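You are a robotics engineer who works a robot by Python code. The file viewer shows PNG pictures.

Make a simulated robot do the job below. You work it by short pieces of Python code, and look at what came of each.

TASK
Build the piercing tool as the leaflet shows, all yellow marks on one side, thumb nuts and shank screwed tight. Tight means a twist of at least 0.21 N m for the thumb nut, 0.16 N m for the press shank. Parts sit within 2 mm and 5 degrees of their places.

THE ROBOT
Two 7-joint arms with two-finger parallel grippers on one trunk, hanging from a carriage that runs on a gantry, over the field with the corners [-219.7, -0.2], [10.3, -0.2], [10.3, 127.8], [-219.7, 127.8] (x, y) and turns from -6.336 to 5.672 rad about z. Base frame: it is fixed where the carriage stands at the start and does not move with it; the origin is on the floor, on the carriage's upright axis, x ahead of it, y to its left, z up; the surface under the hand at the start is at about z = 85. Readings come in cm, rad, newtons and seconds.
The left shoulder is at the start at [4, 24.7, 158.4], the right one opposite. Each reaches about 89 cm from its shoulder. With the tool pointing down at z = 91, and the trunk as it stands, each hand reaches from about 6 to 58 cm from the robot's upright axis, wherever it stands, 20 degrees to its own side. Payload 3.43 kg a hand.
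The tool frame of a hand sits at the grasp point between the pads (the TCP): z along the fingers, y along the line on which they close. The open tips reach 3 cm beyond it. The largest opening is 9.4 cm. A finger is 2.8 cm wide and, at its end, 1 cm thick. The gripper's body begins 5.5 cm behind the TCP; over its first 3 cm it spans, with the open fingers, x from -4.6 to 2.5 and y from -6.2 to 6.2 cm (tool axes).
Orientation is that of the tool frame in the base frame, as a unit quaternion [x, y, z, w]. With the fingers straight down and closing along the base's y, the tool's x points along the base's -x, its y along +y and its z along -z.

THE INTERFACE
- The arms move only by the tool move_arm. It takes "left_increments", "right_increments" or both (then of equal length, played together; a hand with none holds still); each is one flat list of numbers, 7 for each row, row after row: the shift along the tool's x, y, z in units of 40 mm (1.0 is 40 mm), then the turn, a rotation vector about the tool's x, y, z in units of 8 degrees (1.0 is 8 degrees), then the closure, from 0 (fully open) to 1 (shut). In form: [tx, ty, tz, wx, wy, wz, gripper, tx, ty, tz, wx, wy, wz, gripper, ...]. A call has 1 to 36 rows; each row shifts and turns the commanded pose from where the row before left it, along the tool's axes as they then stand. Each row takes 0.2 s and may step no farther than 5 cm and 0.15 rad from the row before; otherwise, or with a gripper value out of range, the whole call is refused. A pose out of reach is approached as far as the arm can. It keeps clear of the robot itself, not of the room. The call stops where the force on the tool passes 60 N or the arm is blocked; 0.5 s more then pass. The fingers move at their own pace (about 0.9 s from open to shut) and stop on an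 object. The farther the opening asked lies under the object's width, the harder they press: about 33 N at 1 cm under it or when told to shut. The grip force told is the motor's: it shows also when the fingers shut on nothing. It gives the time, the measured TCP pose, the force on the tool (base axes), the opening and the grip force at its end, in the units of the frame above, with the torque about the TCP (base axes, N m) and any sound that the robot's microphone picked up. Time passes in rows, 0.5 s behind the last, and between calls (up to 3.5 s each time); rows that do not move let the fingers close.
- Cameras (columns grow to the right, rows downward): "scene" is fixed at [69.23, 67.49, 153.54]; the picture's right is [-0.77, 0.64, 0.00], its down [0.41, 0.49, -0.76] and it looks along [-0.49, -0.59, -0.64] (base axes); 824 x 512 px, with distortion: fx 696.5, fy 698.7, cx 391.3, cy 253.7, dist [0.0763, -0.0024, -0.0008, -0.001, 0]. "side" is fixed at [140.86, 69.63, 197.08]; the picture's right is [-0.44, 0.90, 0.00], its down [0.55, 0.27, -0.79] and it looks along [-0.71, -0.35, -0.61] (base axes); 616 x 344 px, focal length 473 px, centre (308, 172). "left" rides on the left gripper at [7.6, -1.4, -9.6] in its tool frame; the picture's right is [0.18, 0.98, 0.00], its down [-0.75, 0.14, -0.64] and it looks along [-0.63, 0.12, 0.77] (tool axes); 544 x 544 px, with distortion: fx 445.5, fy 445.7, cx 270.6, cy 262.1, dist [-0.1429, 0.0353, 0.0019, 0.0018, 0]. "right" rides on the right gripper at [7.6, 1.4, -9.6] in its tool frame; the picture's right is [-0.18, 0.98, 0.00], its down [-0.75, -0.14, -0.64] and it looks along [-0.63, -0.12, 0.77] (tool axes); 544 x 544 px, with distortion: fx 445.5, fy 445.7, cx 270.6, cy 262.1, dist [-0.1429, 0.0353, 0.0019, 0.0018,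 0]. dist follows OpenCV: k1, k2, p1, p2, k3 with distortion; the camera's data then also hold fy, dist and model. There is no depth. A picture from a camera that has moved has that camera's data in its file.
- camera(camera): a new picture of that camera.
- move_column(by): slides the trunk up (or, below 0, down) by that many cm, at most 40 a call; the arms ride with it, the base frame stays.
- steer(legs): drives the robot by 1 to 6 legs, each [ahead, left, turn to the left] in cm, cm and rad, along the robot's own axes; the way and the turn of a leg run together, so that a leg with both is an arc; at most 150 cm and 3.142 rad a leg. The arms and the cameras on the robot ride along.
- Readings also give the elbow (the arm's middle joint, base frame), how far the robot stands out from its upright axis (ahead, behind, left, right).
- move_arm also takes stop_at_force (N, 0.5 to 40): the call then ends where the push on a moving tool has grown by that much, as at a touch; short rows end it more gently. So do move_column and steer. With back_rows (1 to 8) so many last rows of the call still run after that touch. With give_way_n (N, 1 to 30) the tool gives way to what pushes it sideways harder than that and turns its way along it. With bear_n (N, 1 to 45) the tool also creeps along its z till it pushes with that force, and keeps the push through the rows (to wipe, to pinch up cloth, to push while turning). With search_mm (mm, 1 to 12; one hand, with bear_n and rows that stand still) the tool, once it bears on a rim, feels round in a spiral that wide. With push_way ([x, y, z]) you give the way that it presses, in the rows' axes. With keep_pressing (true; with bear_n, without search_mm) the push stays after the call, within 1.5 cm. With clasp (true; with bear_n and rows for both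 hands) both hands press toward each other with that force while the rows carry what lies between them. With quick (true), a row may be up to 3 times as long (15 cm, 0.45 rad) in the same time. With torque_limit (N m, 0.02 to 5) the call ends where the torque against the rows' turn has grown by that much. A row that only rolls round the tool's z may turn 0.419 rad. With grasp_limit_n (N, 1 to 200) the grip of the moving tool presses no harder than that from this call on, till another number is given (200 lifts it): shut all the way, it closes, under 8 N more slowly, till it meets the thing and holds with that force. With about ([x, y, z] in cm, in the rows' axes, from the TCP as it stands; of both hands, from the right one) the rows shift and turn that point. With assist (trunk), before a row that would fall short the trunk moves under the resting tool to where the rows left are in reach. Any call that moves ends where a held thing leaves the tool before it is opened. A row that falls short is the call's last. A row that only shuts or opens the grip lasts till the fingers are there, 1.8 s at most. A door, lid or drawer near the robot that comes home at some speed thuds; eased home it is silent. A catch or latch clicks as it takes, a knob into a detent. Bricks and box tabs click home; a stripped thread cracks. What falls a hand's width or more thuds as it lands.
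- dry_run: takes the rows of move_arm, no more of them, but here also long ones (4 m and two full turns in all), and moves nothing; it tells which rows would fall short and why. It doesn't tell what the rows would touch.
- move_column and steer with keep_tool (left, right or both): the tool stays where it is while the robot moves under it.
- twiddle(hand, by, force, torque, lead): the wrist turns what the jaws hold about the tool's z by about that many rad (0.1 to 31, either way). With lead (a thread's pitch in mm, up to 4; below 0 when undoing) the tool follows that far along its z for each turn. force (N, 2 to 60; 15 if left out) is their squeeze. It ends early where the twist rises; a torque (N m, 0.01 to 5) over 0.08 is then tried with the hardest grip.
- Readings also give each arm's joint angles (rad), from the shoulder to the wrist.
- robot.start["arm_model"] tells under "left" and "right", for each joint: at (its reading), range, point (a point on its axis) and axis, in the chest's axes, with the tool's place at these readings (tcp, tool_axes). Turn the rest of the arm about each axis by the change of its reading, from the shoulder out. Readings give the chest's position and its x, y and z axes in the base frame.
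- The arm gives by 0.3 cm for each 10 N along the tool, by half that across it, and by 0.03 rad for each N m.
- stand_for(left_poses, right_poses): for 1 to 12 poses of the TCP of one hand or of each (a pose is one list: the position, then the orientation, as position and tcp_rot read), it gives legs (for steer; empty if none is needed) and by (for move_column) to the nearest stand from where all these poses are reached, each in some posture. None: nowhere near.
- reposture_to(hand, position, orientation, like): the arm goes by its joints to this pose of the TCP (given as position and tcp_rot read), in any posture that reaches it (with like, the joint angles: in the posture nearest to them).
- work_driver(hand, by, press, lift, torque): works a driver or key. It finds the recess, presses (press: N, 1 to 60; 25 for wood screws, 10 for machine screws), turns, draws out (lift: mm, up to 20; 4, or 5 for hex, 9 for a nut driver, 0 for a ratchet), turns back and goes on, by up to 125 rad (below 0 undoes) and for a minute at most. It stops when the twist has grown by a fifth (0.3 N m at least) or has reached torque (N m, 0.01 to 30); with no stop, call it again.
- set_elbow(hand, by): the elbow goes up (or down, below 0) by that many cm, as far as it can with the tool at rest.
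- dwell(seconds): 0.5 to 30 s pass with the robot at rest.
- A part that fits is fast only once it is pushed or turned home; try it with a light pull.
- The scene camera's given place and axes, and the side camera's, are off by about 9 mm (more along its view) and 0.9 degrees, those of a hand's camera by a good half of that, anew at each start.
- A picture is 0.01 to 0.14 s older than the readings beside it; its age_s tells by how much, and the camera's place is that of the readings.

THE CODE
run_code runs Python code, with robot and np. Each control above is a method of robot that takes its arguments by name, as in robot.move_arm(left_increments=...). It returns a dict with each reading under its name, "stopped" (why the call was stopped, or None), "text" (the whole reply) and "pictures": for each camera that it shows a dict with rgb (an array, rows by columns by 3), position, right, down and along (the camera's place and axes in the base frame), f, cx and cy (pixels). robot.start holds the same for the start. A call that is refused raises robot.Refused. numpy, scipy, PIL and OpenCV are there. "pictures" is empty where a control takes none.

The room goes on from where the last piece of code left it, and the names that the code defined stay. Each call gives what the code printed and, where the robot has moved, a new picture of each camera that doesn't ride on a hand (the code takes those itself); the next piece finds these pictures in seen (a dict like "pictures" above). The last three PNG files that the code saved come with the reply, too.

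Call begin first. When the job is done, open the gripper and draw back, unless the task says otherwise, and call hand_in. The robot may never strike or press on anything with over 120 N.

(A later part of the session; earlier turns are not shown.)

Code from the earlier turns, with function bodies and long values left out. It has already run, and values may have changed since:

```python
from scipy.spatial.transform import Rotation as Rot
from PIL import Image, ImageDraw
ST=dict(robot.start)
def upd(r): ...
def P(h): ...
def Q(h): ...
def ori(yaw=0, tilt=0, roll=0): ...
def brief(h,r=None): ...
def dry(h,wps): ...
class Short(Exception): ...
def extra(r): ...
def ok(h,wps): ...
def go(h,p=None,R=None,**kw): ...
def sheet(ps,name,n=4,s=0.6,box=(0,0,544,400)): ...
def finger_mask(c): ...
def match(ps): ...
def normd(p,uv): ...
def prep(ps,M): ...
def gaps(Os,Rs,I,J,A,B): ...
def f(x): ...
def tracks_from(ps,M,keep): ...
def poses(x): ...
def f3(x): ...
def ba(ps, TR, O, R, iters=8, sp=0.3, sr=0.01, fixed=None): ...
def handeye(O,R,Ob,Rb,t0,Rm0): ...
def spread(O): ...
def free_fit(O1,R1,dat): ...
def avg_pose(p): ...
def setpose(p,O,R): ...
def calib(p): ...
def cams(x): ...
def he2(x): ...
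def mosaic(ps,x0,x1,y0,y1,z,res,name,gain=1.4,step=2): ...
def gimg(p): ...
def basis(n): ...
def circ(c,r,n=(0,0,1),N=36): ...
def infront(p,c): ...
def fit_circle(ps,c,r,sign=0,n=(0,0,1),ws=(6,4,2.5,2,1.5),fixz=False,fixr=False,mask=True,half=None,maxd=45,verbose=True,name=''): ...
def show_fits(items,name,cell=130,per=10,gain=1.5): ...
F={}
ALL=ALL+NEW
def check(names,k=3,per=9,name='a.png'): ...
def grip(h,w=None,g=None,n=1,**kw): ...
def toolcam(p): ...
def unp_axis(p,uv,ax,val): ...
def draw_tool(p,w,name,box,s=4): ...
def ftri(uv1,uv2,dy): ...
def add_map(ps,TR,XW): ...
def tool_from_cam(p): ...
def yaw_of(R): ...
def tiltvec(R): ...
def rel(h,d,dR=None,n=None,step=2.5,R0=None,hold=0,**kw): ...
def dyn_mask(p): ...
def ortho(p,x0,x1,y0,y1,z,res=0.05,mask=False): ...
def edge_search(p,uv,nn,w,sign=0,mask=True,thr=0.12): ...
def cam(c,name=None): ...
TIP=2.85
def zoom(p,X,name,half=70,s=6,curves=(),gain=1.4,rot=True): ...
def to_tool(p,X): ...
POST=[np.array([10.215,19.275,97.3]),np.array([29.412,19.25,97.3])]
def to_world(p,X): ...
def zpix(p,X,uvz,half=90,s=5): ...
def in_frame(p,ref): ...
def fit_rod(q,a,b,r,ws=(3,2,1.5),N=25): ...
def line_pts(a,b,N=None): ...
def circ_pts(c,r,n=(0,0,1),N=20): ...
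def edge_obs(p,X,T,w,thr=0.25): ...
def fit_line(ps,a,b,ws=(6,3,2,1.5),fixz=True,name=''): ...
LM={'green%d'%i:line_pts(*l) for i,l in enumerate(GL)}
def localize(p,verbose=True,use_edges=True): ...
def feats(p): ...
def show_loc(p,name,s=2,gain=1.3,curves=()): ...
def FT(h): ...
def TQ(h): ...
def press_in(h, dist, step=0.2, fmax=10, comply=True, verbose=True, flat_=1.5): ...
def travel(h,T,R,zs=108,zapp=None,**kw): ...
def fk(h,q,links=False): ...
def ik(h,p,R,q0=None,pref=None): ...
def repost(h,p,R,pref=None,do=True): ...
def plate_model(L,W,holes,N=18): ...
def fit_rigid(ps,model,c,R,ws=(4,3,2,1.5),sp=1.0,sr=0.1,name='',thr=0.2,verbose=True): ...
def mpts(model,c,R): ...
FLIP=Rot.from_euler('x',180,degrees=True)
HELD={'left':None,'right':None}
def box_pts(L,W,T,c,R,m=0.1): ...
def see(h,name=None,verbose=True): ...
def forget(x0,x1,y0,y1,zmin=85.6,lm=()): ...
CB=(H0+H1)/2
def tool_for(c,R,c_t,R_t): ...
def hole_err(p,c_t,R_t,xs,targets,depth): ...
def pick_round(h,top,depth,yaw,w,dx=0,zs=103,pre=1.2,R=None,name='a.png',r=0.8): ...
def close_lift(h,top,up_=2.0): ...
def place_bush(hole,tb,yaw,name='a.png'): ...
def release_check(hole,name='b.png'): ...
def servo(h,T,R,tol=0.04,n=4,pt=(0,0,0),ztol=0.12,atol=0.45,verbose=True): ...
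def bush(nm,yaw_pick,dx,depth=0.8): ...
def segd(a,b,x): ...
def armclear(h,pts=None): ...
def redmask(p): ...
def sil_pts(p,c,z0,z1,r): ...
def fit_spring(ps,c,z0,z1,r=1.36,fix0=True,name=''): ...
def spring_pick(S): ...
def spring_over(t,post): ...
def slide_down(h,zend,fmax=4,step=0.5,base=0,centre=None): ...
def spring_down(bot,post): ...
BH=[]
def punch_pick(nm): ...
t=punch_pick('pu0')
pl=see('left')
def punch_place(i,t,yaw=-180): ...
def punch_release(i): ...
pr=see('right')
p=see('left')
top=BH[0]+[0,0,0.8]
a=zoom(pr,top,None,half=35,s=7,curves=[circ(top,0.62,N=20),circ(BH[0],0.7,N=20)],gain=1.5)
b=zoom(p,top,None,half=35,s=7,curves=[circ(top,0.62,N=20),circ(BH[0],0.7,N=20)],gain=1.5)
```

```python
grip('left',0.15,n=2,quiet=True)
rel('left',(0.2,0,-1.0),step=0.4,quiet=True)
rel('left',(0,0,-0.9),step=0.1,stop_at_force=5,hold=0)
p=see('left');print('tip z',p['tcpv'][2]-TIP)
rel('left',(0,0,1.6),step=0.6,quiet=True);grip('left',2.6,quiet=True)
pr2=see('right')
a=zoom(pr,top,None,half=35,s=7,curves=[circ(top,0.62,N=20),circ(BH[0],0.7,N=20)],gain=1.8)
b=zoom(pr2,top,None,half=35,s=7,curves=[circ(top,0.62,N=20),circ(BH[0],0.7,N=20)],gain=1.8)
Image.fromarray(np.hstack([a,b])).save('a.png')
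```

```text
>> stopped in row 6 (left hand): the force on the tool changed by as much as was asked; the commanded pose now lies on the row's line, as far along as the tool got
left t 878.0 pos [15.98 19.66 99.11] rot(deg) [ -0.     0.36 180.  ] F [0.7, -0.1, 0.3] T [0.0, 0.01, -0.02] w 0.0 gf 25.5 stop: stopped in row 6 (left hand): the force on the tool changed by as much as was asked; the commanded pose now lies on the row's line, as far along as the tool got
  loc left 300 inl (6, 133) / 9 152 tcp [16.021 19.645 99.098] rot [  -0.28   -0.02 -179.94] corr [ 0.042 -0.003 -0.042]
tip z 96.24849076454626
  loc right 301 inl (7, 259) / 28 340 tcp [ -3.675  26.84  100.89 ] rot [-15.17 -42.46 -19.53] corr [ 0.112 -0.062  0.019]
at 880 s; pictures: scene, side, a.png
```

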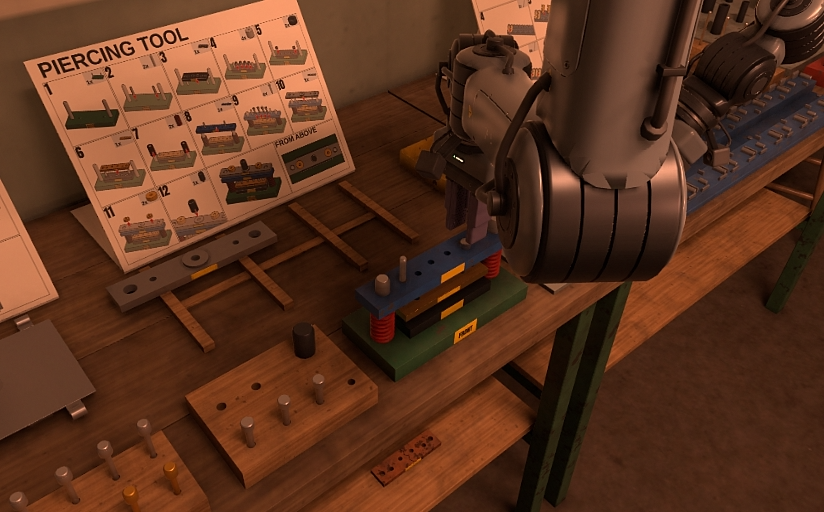

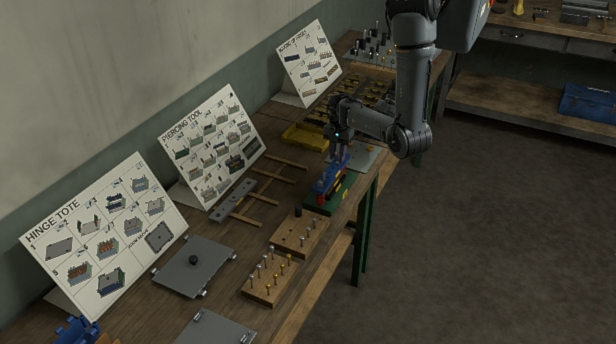

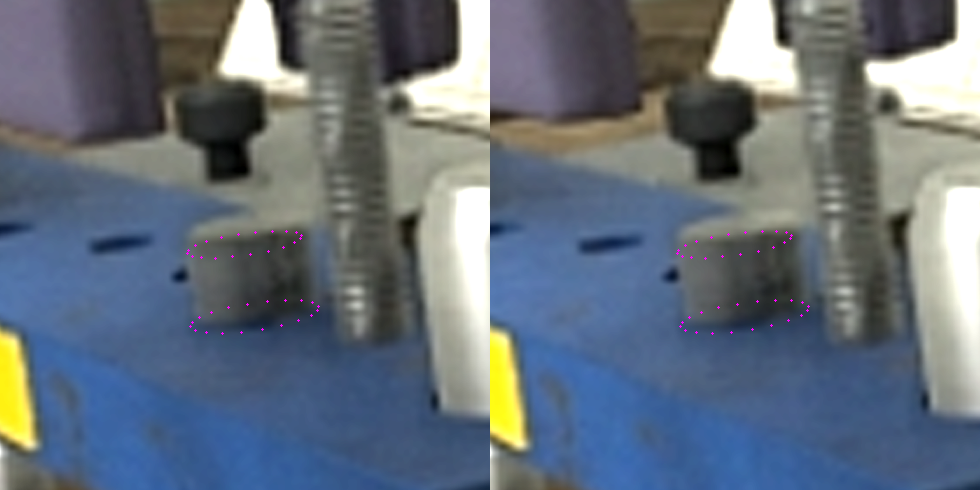

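```python
def punch_place(i,t,yaw=-180):
    R=ori(yaw);tp=t+[0,0,6.5];Hc=BH[i].copy();Hc[1]-=0.015
    travel('left',Hc+[0,0,2.2]-R.apply(tp),R,zs=110.5,stop_at_force=3)
    p=servo('left',Hc+[0,0,0.45],R,pt=tp,n=4,atol=0.4)
    a=zoom(p,Hc,None,half=40,s=4,curves=[circ(BH[i],0.42,N=20),to_world(p,circ(tp,0.19,N=10))],gain=1.5)
    LM.pop('bh%d'%i,None)
    okk=press_in('left',1.6,step=0.27,fmax=3,verbose=False,flat_=1.8);brief('left')
    p=see('left',verbose=False);print('  tip',to_world(p,tp)-Hc)
    b=zoom(p,Hc,None,half=40,s=4,curves=[circ(BH[i],0.42,N=20)],gain=1.5)
    Image.fromarray(np.hstack([a,b])).save('a.png')
    if not okk: return False
    rem=to_world(p,t)[2]-96.2
    okk=press_in('left',rem,step=0.35,fmax=3.5,verbose=False,flat_=1.8);brief('left')
    p=see('left',verbose=False);gap=to_world(p,t)[2]-96.15;print('  head gap',gap)
    return gap<0.3
def punch_release(i):
    grip('left',2.4,n=2,quiet=True);rel('left',(0,0,2.2),step=0.7,stop_at_force=4,quiet=True)
    p=see('left',verbose=False);top=BH[i]+[0,0,0.95]
    zoom(p,top,'b.png',half=45,s=3.5,curves=[circ(top,0.62,N=20),circ(BH[i]+[0,0,.1],0.7,N=20)],gain=1.5)
def do_punch(nm,i):
    go('left',(P('left')[0],P('left')[1],106),quiet=True,step=2)
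    t=punch_pick(nm)
    if not 1.1<ST['left_grip_width']<1.45: raise Short('grip')
    if punch_place(i,t): punch_release(i);return True
    return False
print(do_punch('pu1',1),ST['left_joint angles'])
```

```text
left t 888.4 pos [42.09 23.13 97.1 ] rot(deg) [ -0.18  -0.36 179.88] F [-0.2, -0.1, -0.4] T [0.02, 0.01, 0.01] w 2.61 gf 0.1 stop: None
  above: err [ 0.02  -0.045  0.064] (26, 11)
  down: err [-0.034  0.07   0.024] (13, 10) F [-0.3  0.  -0.3]
head c [41.833 23.234 92.05 ] dia 1.375 views 1 med 0.003
left t 893.0 pos [41.74 23.25 94.24] rot(deg) [  0.36   0.36 180.  ] F [-1.0, 0.2, 0.4] T [0.02, -0.02, 0.0] w 1.27 gf 33.7 stop: None
  part in tool at grasp [-0.03  -0.064  2.106]
left t 894.1 pos [41.78 23.27 95.13] rot(deg) [  0.36   0.36 180.  ] F [0.0, -0.8, -0.1] T [0.01, -0.01, -0.03] w 1.27 gf 33.3 stop: None
left t 902.4 pos [ 18.15  19.17 106.03] rot(deg) [   0.18    0.   -179.89] F [-0.3, 0.6, -0.3] T [0.02, 0.02, 0.01] w 1.27 gf 32.6 stop: None
  servo err [ 0.281 -0.151 -1.732] ang [ 0.04  0.07 -0.11] inl (25, 125)
  servo err [-0.086 -0.009 -0.021] ang [-0.04  0.01 -0.11] inl (8, 135)
  servo err [-0.111 -0.009 -0.035] ang [-0.02  0.01 -0.13] inl (11, 132)
  servo err [0.061 0.012 0.001] ang [-0.01 -0.   -0.12] inl (14, 130)
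  servo err [0.03  0.005 0.001] ang [-0.01  0.05 -0.11] inl (10, 129)
left t 909.2 pos [ 18.37  18.92 102.78] rot(deg) [   0.18    0.   -179.89] F [1.1, 0.0, -0.6] T [0.0, -0.05, 0.0] w 1.27 gf 33.1 stop: None
  tip [-0.023 -0.032 -1.045]
left t 920.9 pos [18.42 19.   98.42] rot(deg) [   0.18    0.   -179.89] F [0.1, 0.4, -1.0] T [0.01, -0.03, 0.01] w 1.27 gf 33.1 stop: None
  head gap 0.153015643876671
True [-0.271, 0.141, -0.525, 1.728, 0.124, -1.422, -1.143]
at 923 s; pictures: scene, side, c.png, a.png, b.png
```

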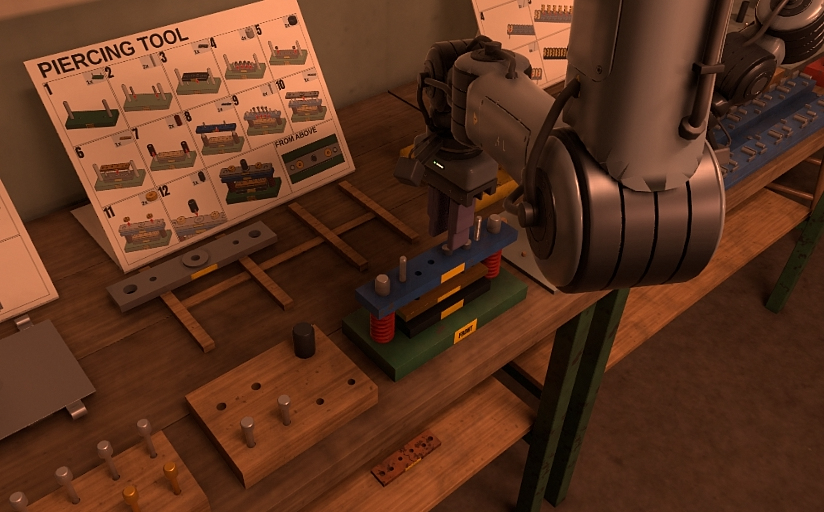

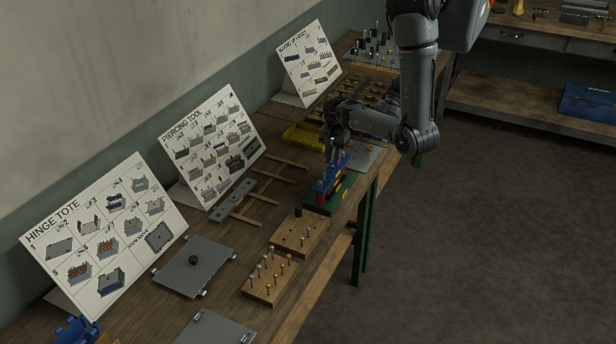

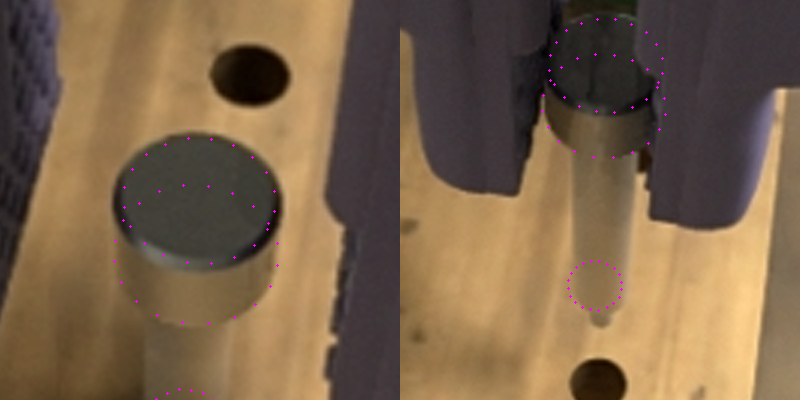

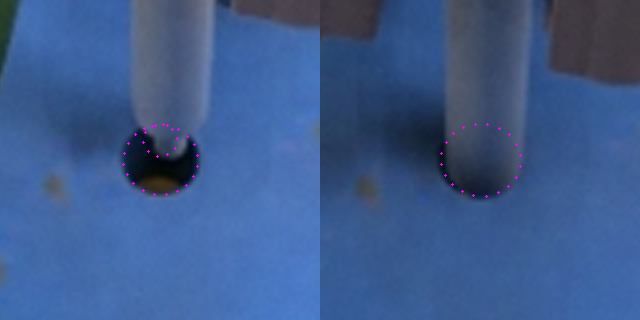

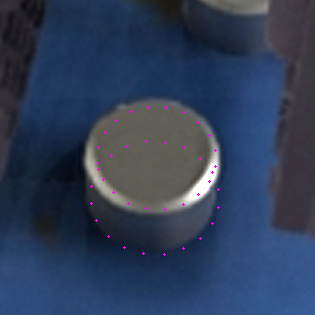

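```python
print(do_punch('pu2',2),ST['left_joint angles'])
```

```text
dry: left hand would fall short: row 1, 2 (row 1: the arm would meet the robot's body; short by 4.3 cm and 0.0 rad; another posture of the arm reaches the last pose; with assist the robot looks for a place from which the rows are in reach)
Traceback (most recent call last):
  File "code88", line 11, in punch_pick
    p=pick_round('left',top,0.72,-180,2.6,zs=106)
  File "code51", line 6, in pick_round
    travel(h,T+[0,0,depth+pre+1],R,zs=zs,stop_at_force=6)
    ~~~~~~^^^^^^^^^^^^^^^^^^^^^^^^^^^^^^^^^^^^^^^^^^^^^^^
  File "code34", line 6, in travel
    if T[2]<zs-0.3: go(h,T,R,quiet=True,step=1.5,**kw)
                    ~~^^^^^^^^^^^^^^^^^^^^^^^^^^^^^^^^
  File "code9", line 15, in go
    if not ok(h,[(p,R)]): raise Short()
                          ^^^^^^^^^^^^^
Short
at 929 s; pictures: scene, side
```

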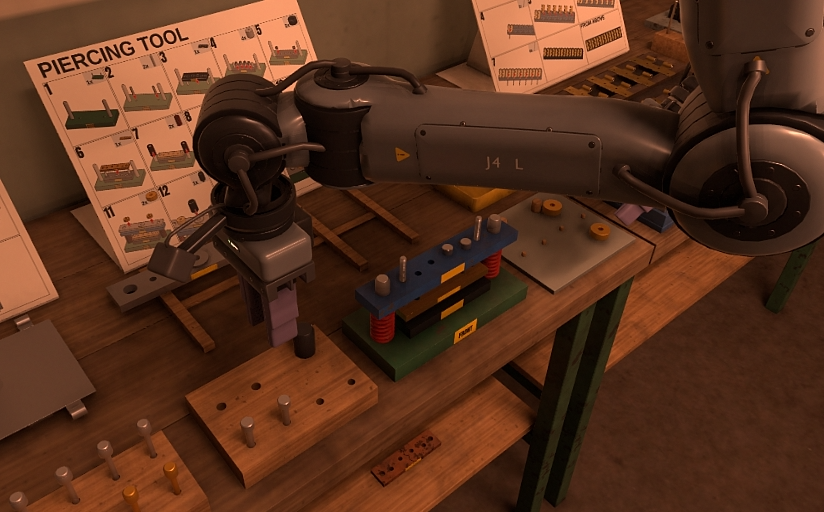

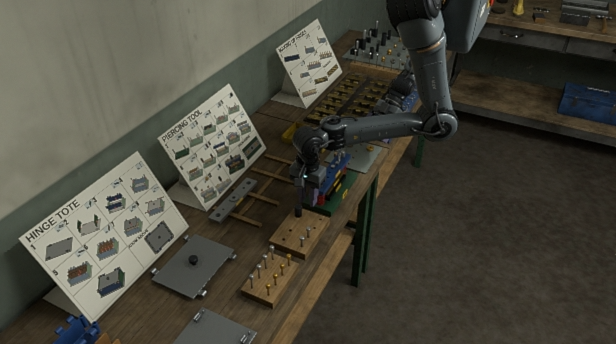

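```python
print(ST['left_joint angles'],ST['left_elbow'])
go('left',(45,20,106),ori(-130),quiet=True);print(ST['left_joint angles'],ST['left_elbow'])
r=upd(robot.set_elbow(hand='left',by=1.5));extra(r);print(ST['left_joint angles'],ST['left_elbow'])
print(ok('left',[((46.3,23.2,106),ori(-135)),((46.3,23.2,94),ori(-135))]))
```

```text
[-0.374, -0.215, 0.447, 1.967, 0.459, -1.534, -2.515] [26.96, 52.67, 129.01]
[-0.325, -0.093, 0.257, 1.906, 0.843, -1.567, -1.81] [30.33, 50.92, 128.17]
[-0.325, -0.093, 0.258, 1.904, 0.843, -1.567, -1.812] [30.33, 50.92, 128.17]
   dry: left hand would fall short: row 2, 3, 4 (row 2: the arm would meet the robot's body; short by 2.4 cm and 0.0 rad; another posture of the arm reaches the last pose; with assist the robot looks for a place from which the rows are in reach)
False
at 931 s; pictures: scene, side
```

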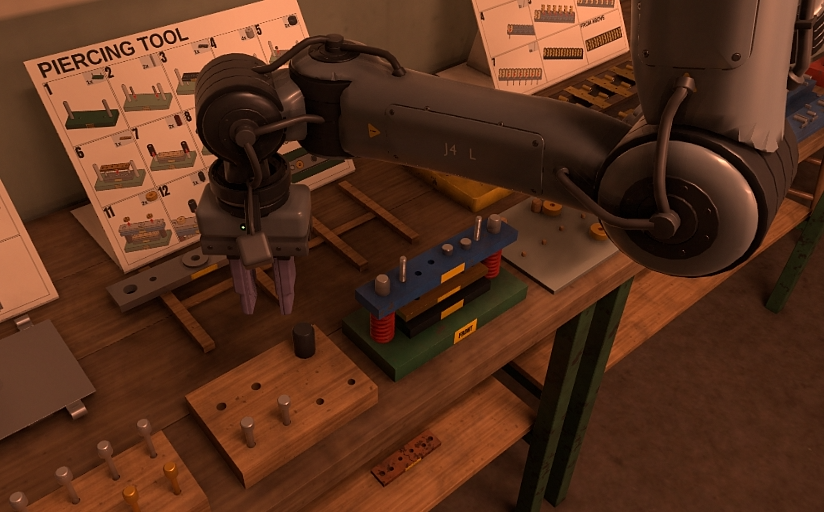

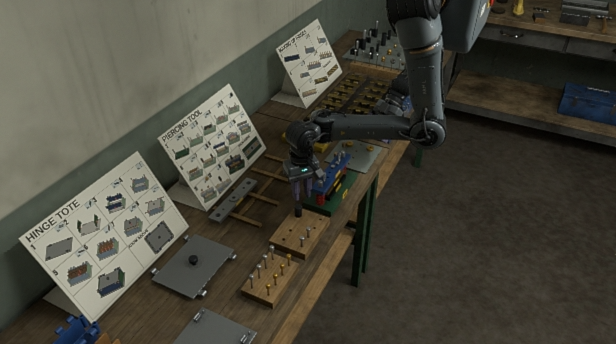

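```python
try: repost('left',(45,21,106),ori(-135),pref=[-0.35,0.1,0.2,1.9,-0.35,-1.5,-0.7])
except robot.Refused as e: print(e)
print(ok('left',[((46.3,23.2,106),ori(-135)),((46.3,23.2,94),ori(-135))]))
```

```text
q [-0.345 -0.22   0.566  1.956 -0.346 -1.548 -1.037] err 0.000 path min [ 45.     19.605 105.966] max [ 45.697  21.    106.067]
it found no way there; nothing moved
   dry: left hand would fall short: row 2, 3, 4 (row 2: the arm would meet the robot's body; short by 2.4 cm and 0.0 rad; another posture of the arm reaches the last pose; with assist the robot looks for a place from which the rows are in reach)
False
at 931 s; pictures: scene, side
```

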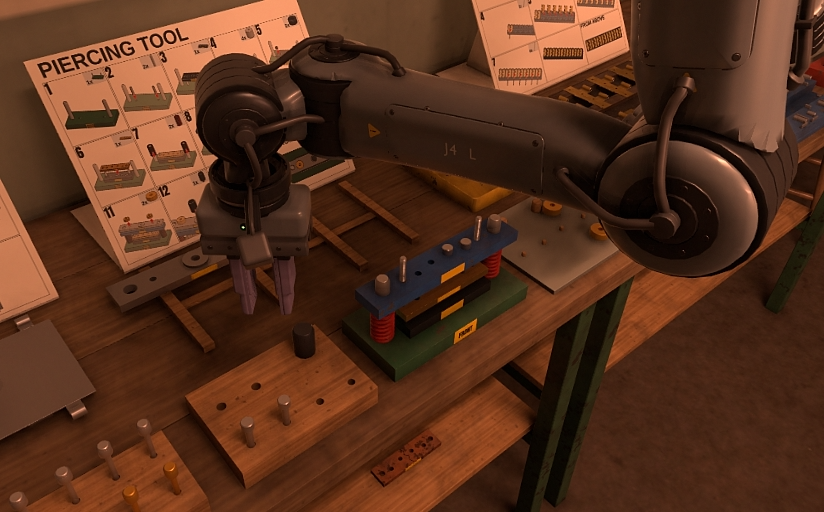

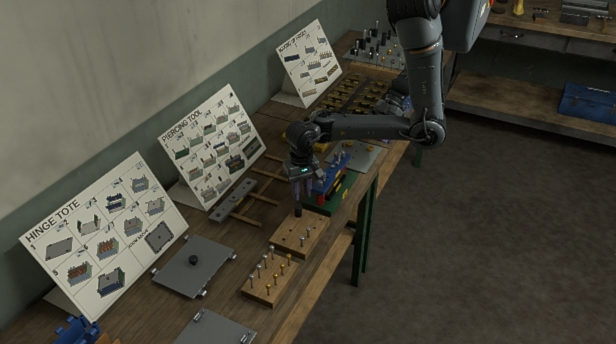

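```python
go('right',(-12,24,106),ori(-30,25),quiet=True);go('right',(-20,14,109),ori(-80,15),quiet=True)
r=upd(robot.steer(legs=[[0,0,np.radians(25)]],keep_tool='both'));extra(r);print(ST['robot x, y, heading'],P('left'),P('right'),ST['left_joint angles'],ST['left_elbow'])
for x in(46.3,50.8): print(ok('left',[((x,23.2,106),ori(-150)),((x,23.2,94),ori(-150)),((x,23.2,110.5),ori(-150)),((22,19,110.5),ori(-180)),((22,19,98),ori(-180))]))
```

```text
[8.5, 47.17, -1.127] [ 45.15  20.56 105.93] [-19.55  13.58 108.92] [-0.049, 0.033, -0.236, 1.648, 0.717, -1.6, -1.611] [33.13, 53.11, 126.89]
True
True
at 939 s; pictures: scene, side
```

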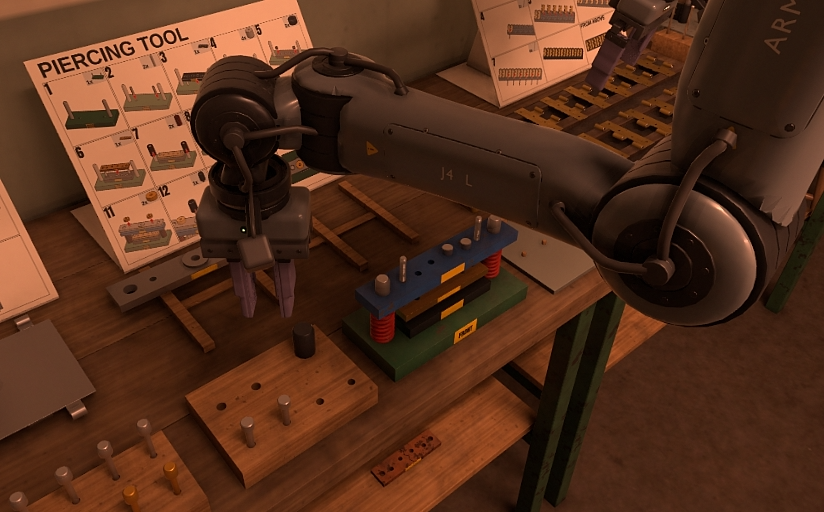

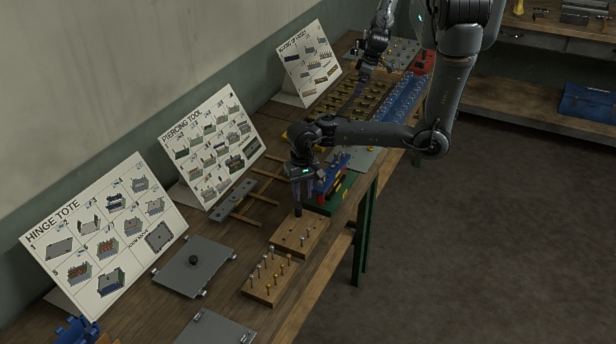

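```python
def punch_pick(nm,yaw=-150):
    top=F[nm]['c'].copy();top[2]=92.05
    p=pick_round('left',top,0.75,yaw,2.6,zs=106)
    a=zoom(p,top,None,half=50,s=3,curves=[circ(top,0.62,N=20),circ(top-[0,0,.8],0.7,N=20),circ((top[0],top[1],88.1),0.4,N=20)])
    pg,t=close_lift('left',top,1.0)
    rel('left',(0,0,4.0),step=0.6,stop_at_force=6,quiet=True)
    p=see('left',verbose=False);q=toolcam(p);t=np.array([t[0],0.04,t[2]])
    b=zoom(q,t+[0,0,3],None,half=60,s=2.5,curves=[circ(t,0.62,N=20),circ(t+[0,0,.8],0.7,N=20),circ(t+[0,0,6.5],0.19,N=10)])
    Image.fromarray(np.hstack([a,b[:300,:300]])).save('c.png')
    return t
print(do_punch('pu2',2),ST['left_joint angles'])
```

```text
left t 944.6 pos [46.31 23.07 97.16] rot(deg) [   0.      0.   -150.09] F [-0.1, 0.1, 1.6] T [0.01, 0.02, -0.01] w 2.67 gf 0.1 stop: None
  above: err [-0.016 -0.049 -0.097] (42, 3)
  down: err [-0.021  0.017 -0.018] (30, 0) F [-0.5 -0.5 -0.1]
left t 948.3 pos [46.45 23.24 94.2 ] rot(deg) [   0.      0.   -150.09] F [0.0, 0.5, 1.4] T [0.02, 0.02, 0.03] w 1.27 gf 32.7 stop: None
  part in tool at grasp [-0.02  -0.018  2.099]
left t 949.4 pos [46.36 23.31 95.15] rot(deg) [   0.      0.   -150.09] F [0.6, -0.3, -0.2] T [0.0, 0.01, 0.0] w 1.27 gf 33.1 stop: None
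left t 957.8 pos [ 21.37  19.22 106.22] rot(deg) [   0.18    0.   -180.  ] F [-0.2, -0.2, 0.0] T [-0.01, -0.01, 0.0] w 1.27 gf 33.0 stop: None
  servo err [-0.107 -0.215 -1.952] ang [ 0.06 -0.    0.01] inl (16, 120)
  servo err [-0.022 -0.03   0.015] ang [ 0.15  0.02 -0.04] inl (12, 126)
left t 963.9 pos [ 21.16  18.86 102.72] rot(deg) [ -0.  -0. 180.] F [-0.1, 0.3, 0.4] T [0.03, -0.02, 0.02] w 1.27 gf 32.9 stop: None
  tip [ 0.02  -0.048 -1.116]
left t 975.6 pos [21.34 18.91 98.41] rot(deg) [  -0.18    0.18 -179.89] F [0.3, 0.0, -0.7] T [0.03, -0.01, -0.01] w 1.27 gf 33.0 stop: None
  head gap 0.15132090700731737
True [-0.061, -0.016, -0.766, 1.477, 0.403, -1.433, -1.646]
at 978 s; pictures: scene, side, c.png, a.png, b.png
```

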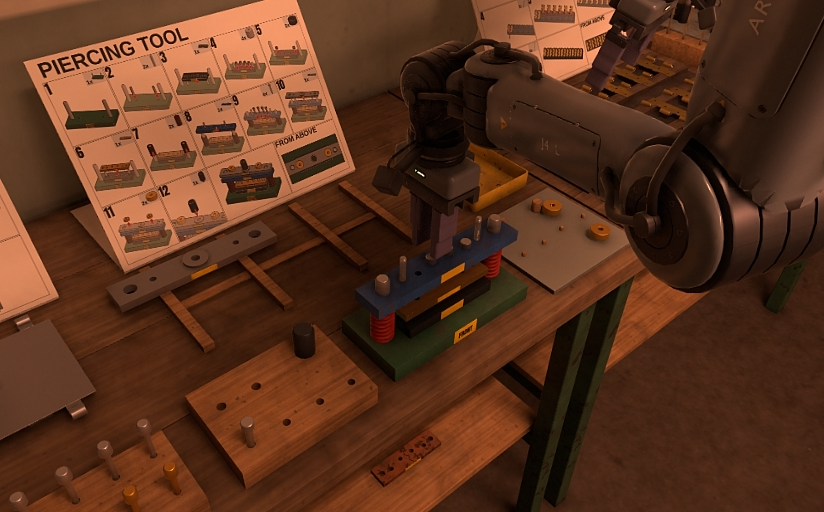

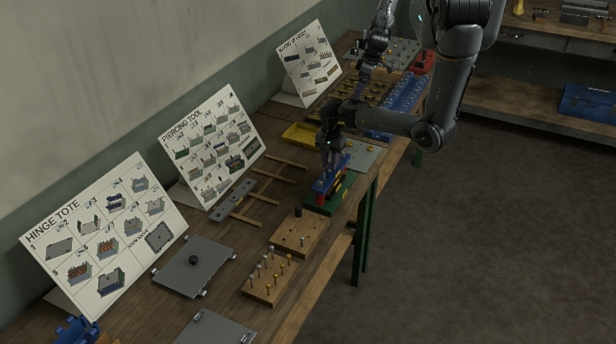

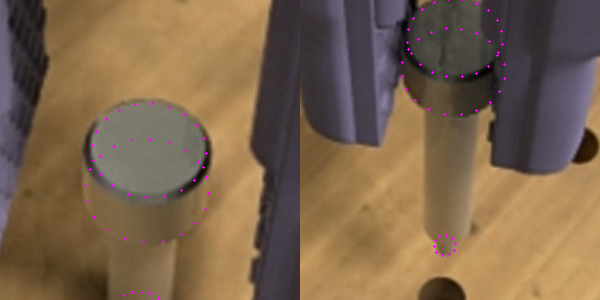

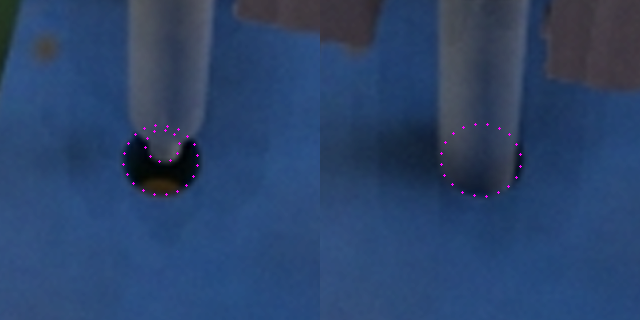

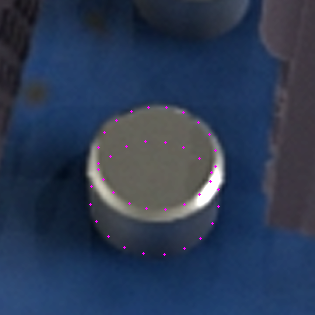

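```python
go('left',(P('left')[0],P('left')[1],106),quiet=True,step=2)
t=punch_pick('pu3')
okk=punch_place(3,t,yaw=-195)
if okk:
    punch_release(3)
    go('left',(P('left')[0],P('left')[1],106),quiet=True,step=2);grip('left',9.4,quiet=True)
    vv=[]
    for T,yw,tl in [((21,19,106),-170,0),((20,20,106),-100,0),((19,19,106),-45,0),((20,28,104),-90,40)]:
        go('left',T,ori(yw,tl),quiet=True);vv.append(see('left',verbose=False))
    for i in range(4): fit_circle(vv[:3],BH[i]+[0,0,0.95],0.68,0,ws=(3,2,1.5),name='head%d'%i,half=1)
    STUD=[fit_circle(vv[:3],(19.86+x,19.32,98.87),0.34,0,ws=(4,3,2,1.5),name='stud',half=1)['c'] for x in(-6.4,6.4)]
    zoom(vv[3],CB+[0,0,5],'c.png',half=160,s=3,gain=1.5)
```

```text
left t 986.5 pos [50.68 23.29 97.07] rot(deg) [   0.31   -0.16 -149.98] F [-0.6, -0.1, -0.2] T [0.01, -0.01, 0.02] w 2.57 gf 0.0 stop: None
  above: err [ 0.027 -0.025 -0.091] (37, 0)
  down: err [-0.037 -0.059  0.059] (19, 0) F [-0.4  0.1  0.5]
left t 990.1 pos [50.84 23.35 94.1 ] rot(deg) [   0.31   -0.16 -149.98] F [-0.6, -0.3, -0.7] T [-0.01, -0.04, -0.01] w 1.26 gf 33.5 stop: None
  part in tool at grasp [-0.066  0.026  2.02 ]
left t 991.2 pos [50.78 23.32 94.98] rot(deg) [   0.31   -0.16 -149.98] F [0.3, -0.7, -0.5] T [0.02, -0.02, 0.0] w 1.26 gf 32.7 stop: None
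left t 999.9 pos [ 24.06  19.69 105.87] rot(deg) [  0.66  -0.33 164.48] F [-1.0, 0.2, -0.3] T [0.02, -0.02, -0.04] w 1.26 gf 32.6 stop: None
  servo err [ 0.106 -0.088 -1.657] ang [-0.16 -0.45  0.5 ] inl (37, 155)
  servo err [ 0.032  0.05  -0.   ] ang [ 0.11 -0.12 -0.04] inl (22, 140)
  servo err [-0.042 -0.041 -0.035] ang [ 0.1  -0.1  -0.03] inl (29, 134)
  servo err [-0.04  -0.038 -0.032] ang [ 0.1  -0.11 -0.02] inl (26, 133)
  servo err [-0.041 -0.038 -0.038] ang [ 0.09 -0.1  -0.02] inl (29, 137)
left t 1006.9 pos [ 24.    19.61 102.65] rot(deg) [ -0.     0.17 165.07] F [-0.7, -0.6, 0.5] T [-0.02, 0.01, 0.0] w 1.26 gf 33.1 stop: None
  tip [-0.001  0.036 -1.028]
left t 1018.7 pos [24.09 19.63 98.14] rot(deg) [  0.17   0.17 164.94] F [0.9, 0.2, 1.2] T [0.0, 0.03, -0.02] w 1.26 gf 32.9 stop: None
  head gap 0.06823301096136447
head0 c [15.764 19.587 96.11 ] dia 1.422 views 3 med 0.006
head1 c [18.423 18.975 96.072] dia 1.434 views 3 med 0.011
head2 c [21.289 19.003 96.072] dia 1.425 views 3 med 0.010
head3 c [23.957 19.642 96.085] dia 1.428 views 3 med 0.006
stud c [13.422 19.324 98.709] dia 0.768 views 2 med 0.010
stud c [26.282 19.302 98.685] dia 0.783 views 3 med 0.008
at 1031 s; pictures: scene, side, a.png, b.png, c.png
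```

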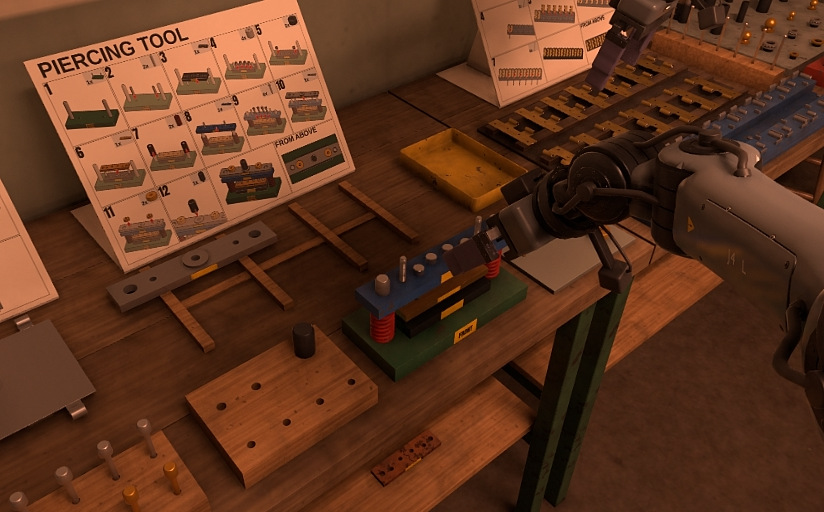

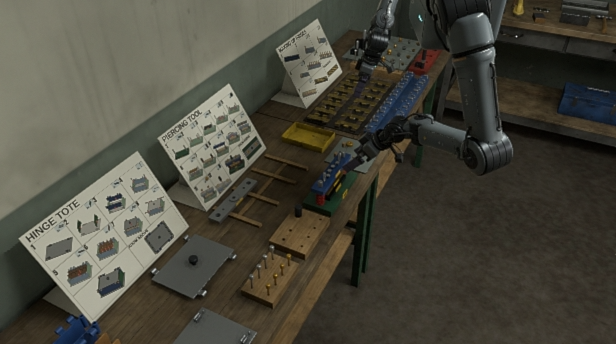

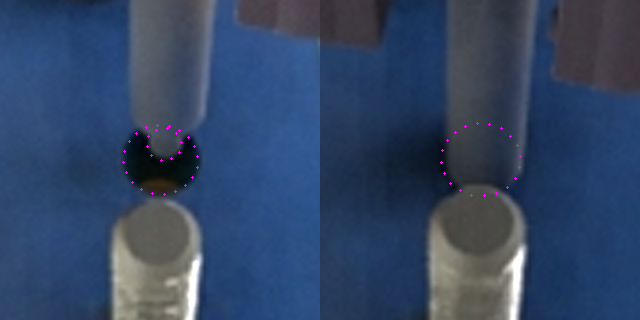

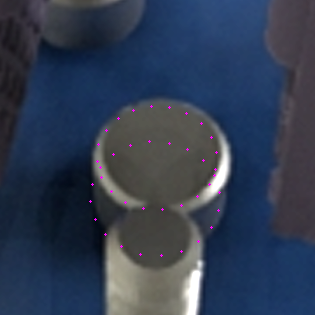

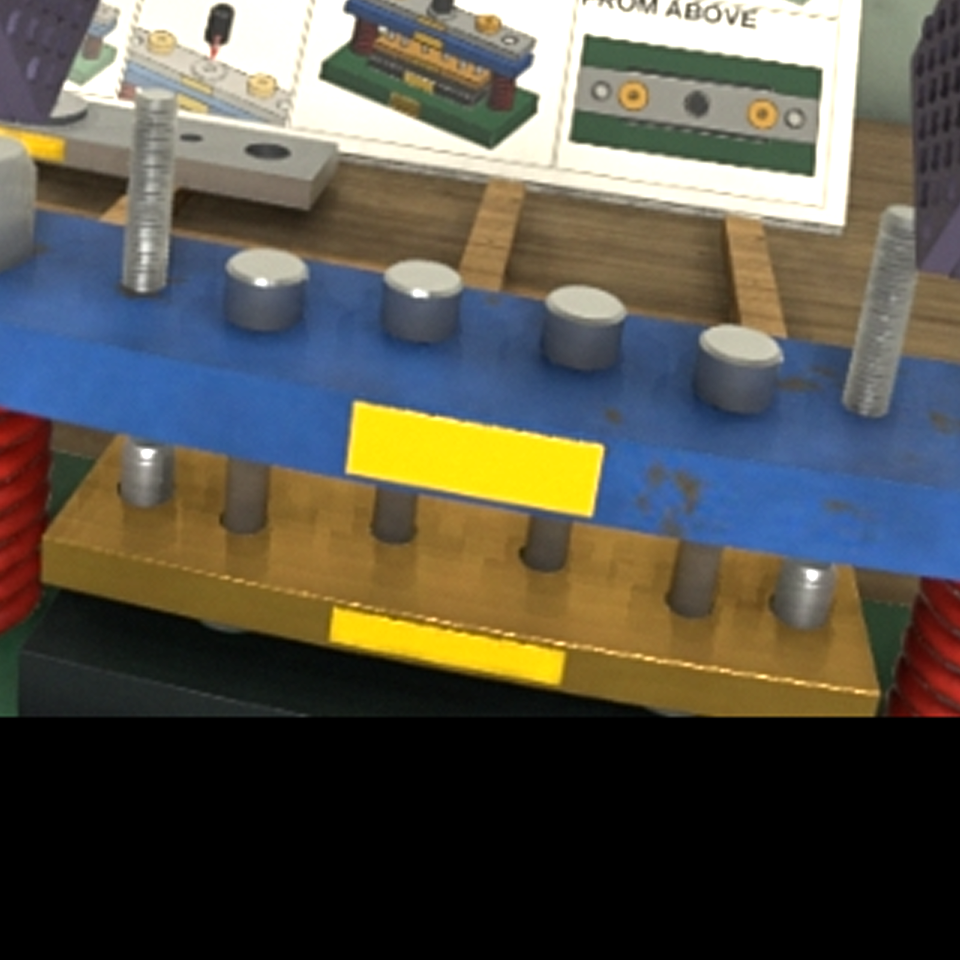

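```python
GRY=plate_model(24.04,4.64,[(-9.6,0,.915),(9.6,0,.915),(-6.41,0,.46),(6.41,0,.46)],N=16)
C_,T_=circ_pts((0,0,0.385),0.615,N=20);GRY['c']=(C_,T_)
cg,Rg_=fit_rigid(ALL,GRY,(40.788,-8.815,87.535),Rot.from_euler('z',-0.1,degrees=True),ws=(2,1.5),sr=0.004,name='grey')
go('left',(28,22,110),ori(-110,10),quiet=True)
go('left',(34,12,108),ori(-130),quiet=True)
r=upd(robot.steer(legs=[[0,0,-np.radians(25)]],keep_tool='both'));extra(r)
r=upd(robot.steer(legs=[[11,0,0]]));extra(r);print(ST['robot x, y, heading'],P('left'),P('right'),ST['left_joint angles'])
Rg_=Rot.from_euler('z',Rg_.as_euler('xyz')[2]);Rg=Rg_*FLIP;Tg=cg+[0,0,TIP-1.2]
grip('left',5.8,quiet=True)
travel('left',Tg+[0,0,4],Rg,zs=103,stop_at_force=5);print(ST['left_joint angles'])
p=servo('left',Tg+[0,0,2.0],Rg,n=3,tol=0.06,atol=0.35)
show_loc(p,'a.png',s=1.6,curves=[C for C in mpts(GRY,cg,Rg_) if infront(p,C.mean(0))])
```

```text
grey c [40.785 -8.814 87.536] euler [-0.02 -0.01 -0.12] n 860 inl 0.98
[8.35, 36.18, -1.566] [ 34.15   0.96 107.95] [-19.77   2.61 109.11] [-0.202, -0.086, 0.192, 1.855, -0.508, -1.655, -0.403]
left t 1047.5 pos [40.93 -8.91 93.38] rot(deg) [ -0.54  -0.   179.66] F [0.1, -0.4, -0.1] T [-0.02, 0.01, -0.01] w 5.81 gf 0.2 stop: None
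[0.23, 0.244, -0.073, 0.935, -0.559, -1.087, -1.056]
  servo err [-0.093  0.184 -2.182] ang [0.09 0.31 0.16] inl (5, 32)
  servo err [-0.001 -0.057  0.128] ang [ 0.22 -0.4   0.15] inl (0, 25)
  servo err [0.013 0.025 0.065] ang [0.03 0.31 0.09] inl (0, 23)
at 1049 s; pictures: scene, side, a.png
```

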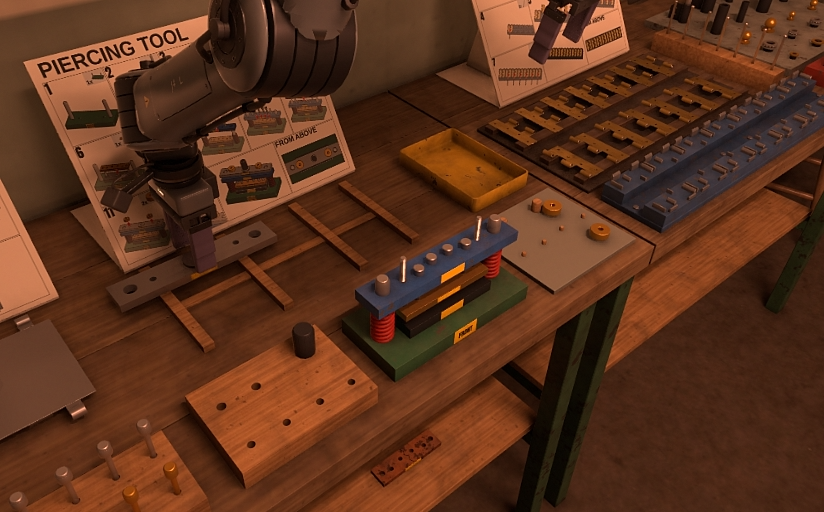

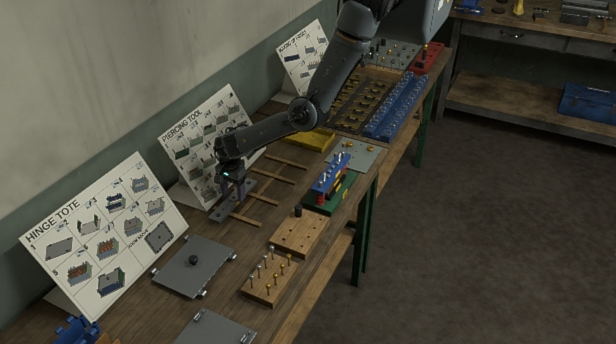

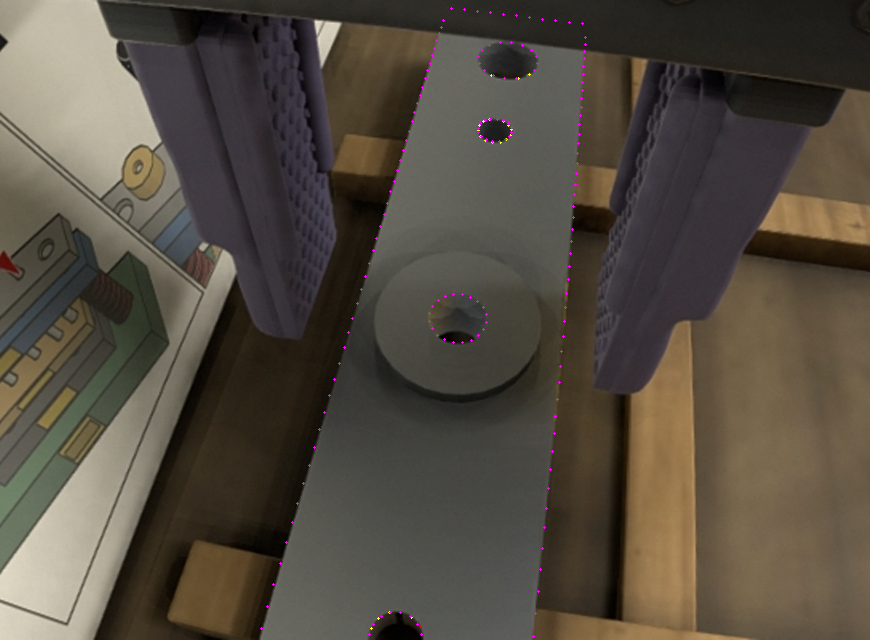

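```python
rel('left',Tg-p['tcpv'],step=0.4,stop_at_force=4,R0=p['Rv'],quiet=True)
p=servo('left',Tg,Rg,n=2,tol=0.08,ztol=0.1,atol=0.5);print(to_tool(p,cg))
grip('left',g=1.0,n=1,quiet=True);grip('left',g=1.0,n=2)
pg=see('left')
forget(28.5,53.2,-11.5,-6.2,86.45,lm=['gr0','gr1','gs0','gs1'])
rel('left',(0,0,1.0),step=0.2,hold=2,quiet=True)
rel('left',(0,0.5,2.5),step=0.5,hold=3)
c_t,R_t=to_tool(pg,cg),pg['Rv'].inv()*Rg_;print(c_t,R_t.as_euler('xyz',degrees=True))
HELD['left']=box_pts(24,4.64,1.25,c_t,R_t)
go('left',(38,-3,106),step=1.5,quiet=True)
go('left',(24,4,106),step=1.5,quiet=True)
r=upd(robot.steer(legs=[[-10,-6,0]]));extra(r);print(ST['robot x, y, heading'],P('left'),P('right'))
p=see('left');c_t,R_t=fit_rigid([toolcam(p)],GRY,(c_t[0],0.04,c_t[2]),R_t,name='in hand',sp=0.1,sr=0.006)
CS=np.array([19.85,19.31,98.85])
T,R=tool_for(CS+[0,0,1.25+0.5],Rot.identity(),c_t,R_t)
go('left',(T[0],T[1],106),R,step=1.5)
go('right',(-14,24,106),ori(-30,25),quiet=True);go('right',(-3,26,103),ori(-20,40))
go('left',T+[0,0,1.0],R,step=1.0,stop_at_force=5,quiet=True)
p=servo('left',T,R,n=4,atol=0.3)
STUD=[np.array([13.43,19.32,98.85]),np.array([26.27,19.305,98.85])]
hole_err(p,c_t,R_t,(-6.41,6.41),STUD,1.25)
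pr=see('right');cw,Rw=to_world(p,c_t),p['Rv']*R_t
cw2,Rw2=fit_rigid([pr,p],GRY,cw,Rw,name='two cameras',sp=0.1,sr=0.01);print(cw,Rw.as_euler('xyz',degrees=True))
zoom(pr,POST[0]+[3,0,2],'a.png',half=110,s=3.6,curves=[C for C in mpts(GRY,cw,Rw)]+[circ(STUD[0],0.35,N=20)])
show_loc(p,'b.png',s=1.6,curves=[circ(STUD[1],0.35,N=20)])
```

```text
servo err [-0.011  0.072 -0.096] ang [0.11 0.31 0.15] inl (0, 18)
[-0.021 -0.076  1.746]
left t 1052.2 pos [40.79 -8.89 89.29] rot(deg) [ -0.54  -0.   179.66] F [0.7, 1.5, 0.5] T [-0.07, 0.33, -0.06] w 4.58 gf 33.2 stop: None
  loc left 353 inl (0, 11) / 2 18 tcp [40.77  -8.805 89.253] rot [ -0.01  -0.32 179.68] corr [-0.008  0.068 -0.007]
left t 1056.4 pos [40.92 -8.24 92.78] rot(deg) [ -0.72  -0.18 179.65] F [0.4, 0.4, -10.3] T [0.01, 0.03, -0.01] w 4.58 gf 32.9 stop: None
[0.005 0.008 1.718] [-179.988   -0.321   -0.208]
[2.26, 46.43, -1.571] [ 17.89  13.98 106.  ] [-25.82  12.91 108.99]
  loc left 354 inl (12, 58) / 29 61 tcp [ 17.936  13.965 106.041] rot [  0.06  -0.34 179.66] corr [-0.005  0.03   0.054]
in hand c [-0.037  0.052  1.752] euler [-179.99   -0.57   -0.05] n 87 inl 0.89
left t 1064.3 pos [ 19.87  19.27 106.08] rot(deg) [ -0.54  -0.   179.66] F [-0.6, -0.8, -10.3] T [-0.05, 0.0, -0.05] w 4.58 gf 33.0 stop: None
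right t 1068.0 pos [ -2.86  25.82 102.81] rot(deg) [ -7.05 -39.73 -19.04] F [0.1, -0.5, -0.3] T [0.01, 0.03, -0.01] w 9.38 gf 0.2 stop: None
  servo err [ 0.013  0.053 -0.877] ang [ 0.08  0.08 -0.11] inl (2, 21)
  servo err [ 0.034  0.021 -0.024] ang [-0.    0.05 -0.14] inl (2, 14)
   hole-target [-0.021 -0.046  0.518]
   hole-target [-0.041 -0.     0.53 ]
  loc right 357 inl (16, 212) / 56 249 tcp [ -2.738  25.805 102.903] rot [-13.79 -37.63 -19.81] corr [ 0.113 -0.029  0.03 ]
two cameras c [ 19.841  19.303 100.662] euler [ 0.11 -0.26  0.1 ] n 253 inl 0.86
[ 19.818  19.289 100.624] [ 0.    -0.053  0.14 ]
at 1070 s; pictures: scene, side, a.png, b.png
```

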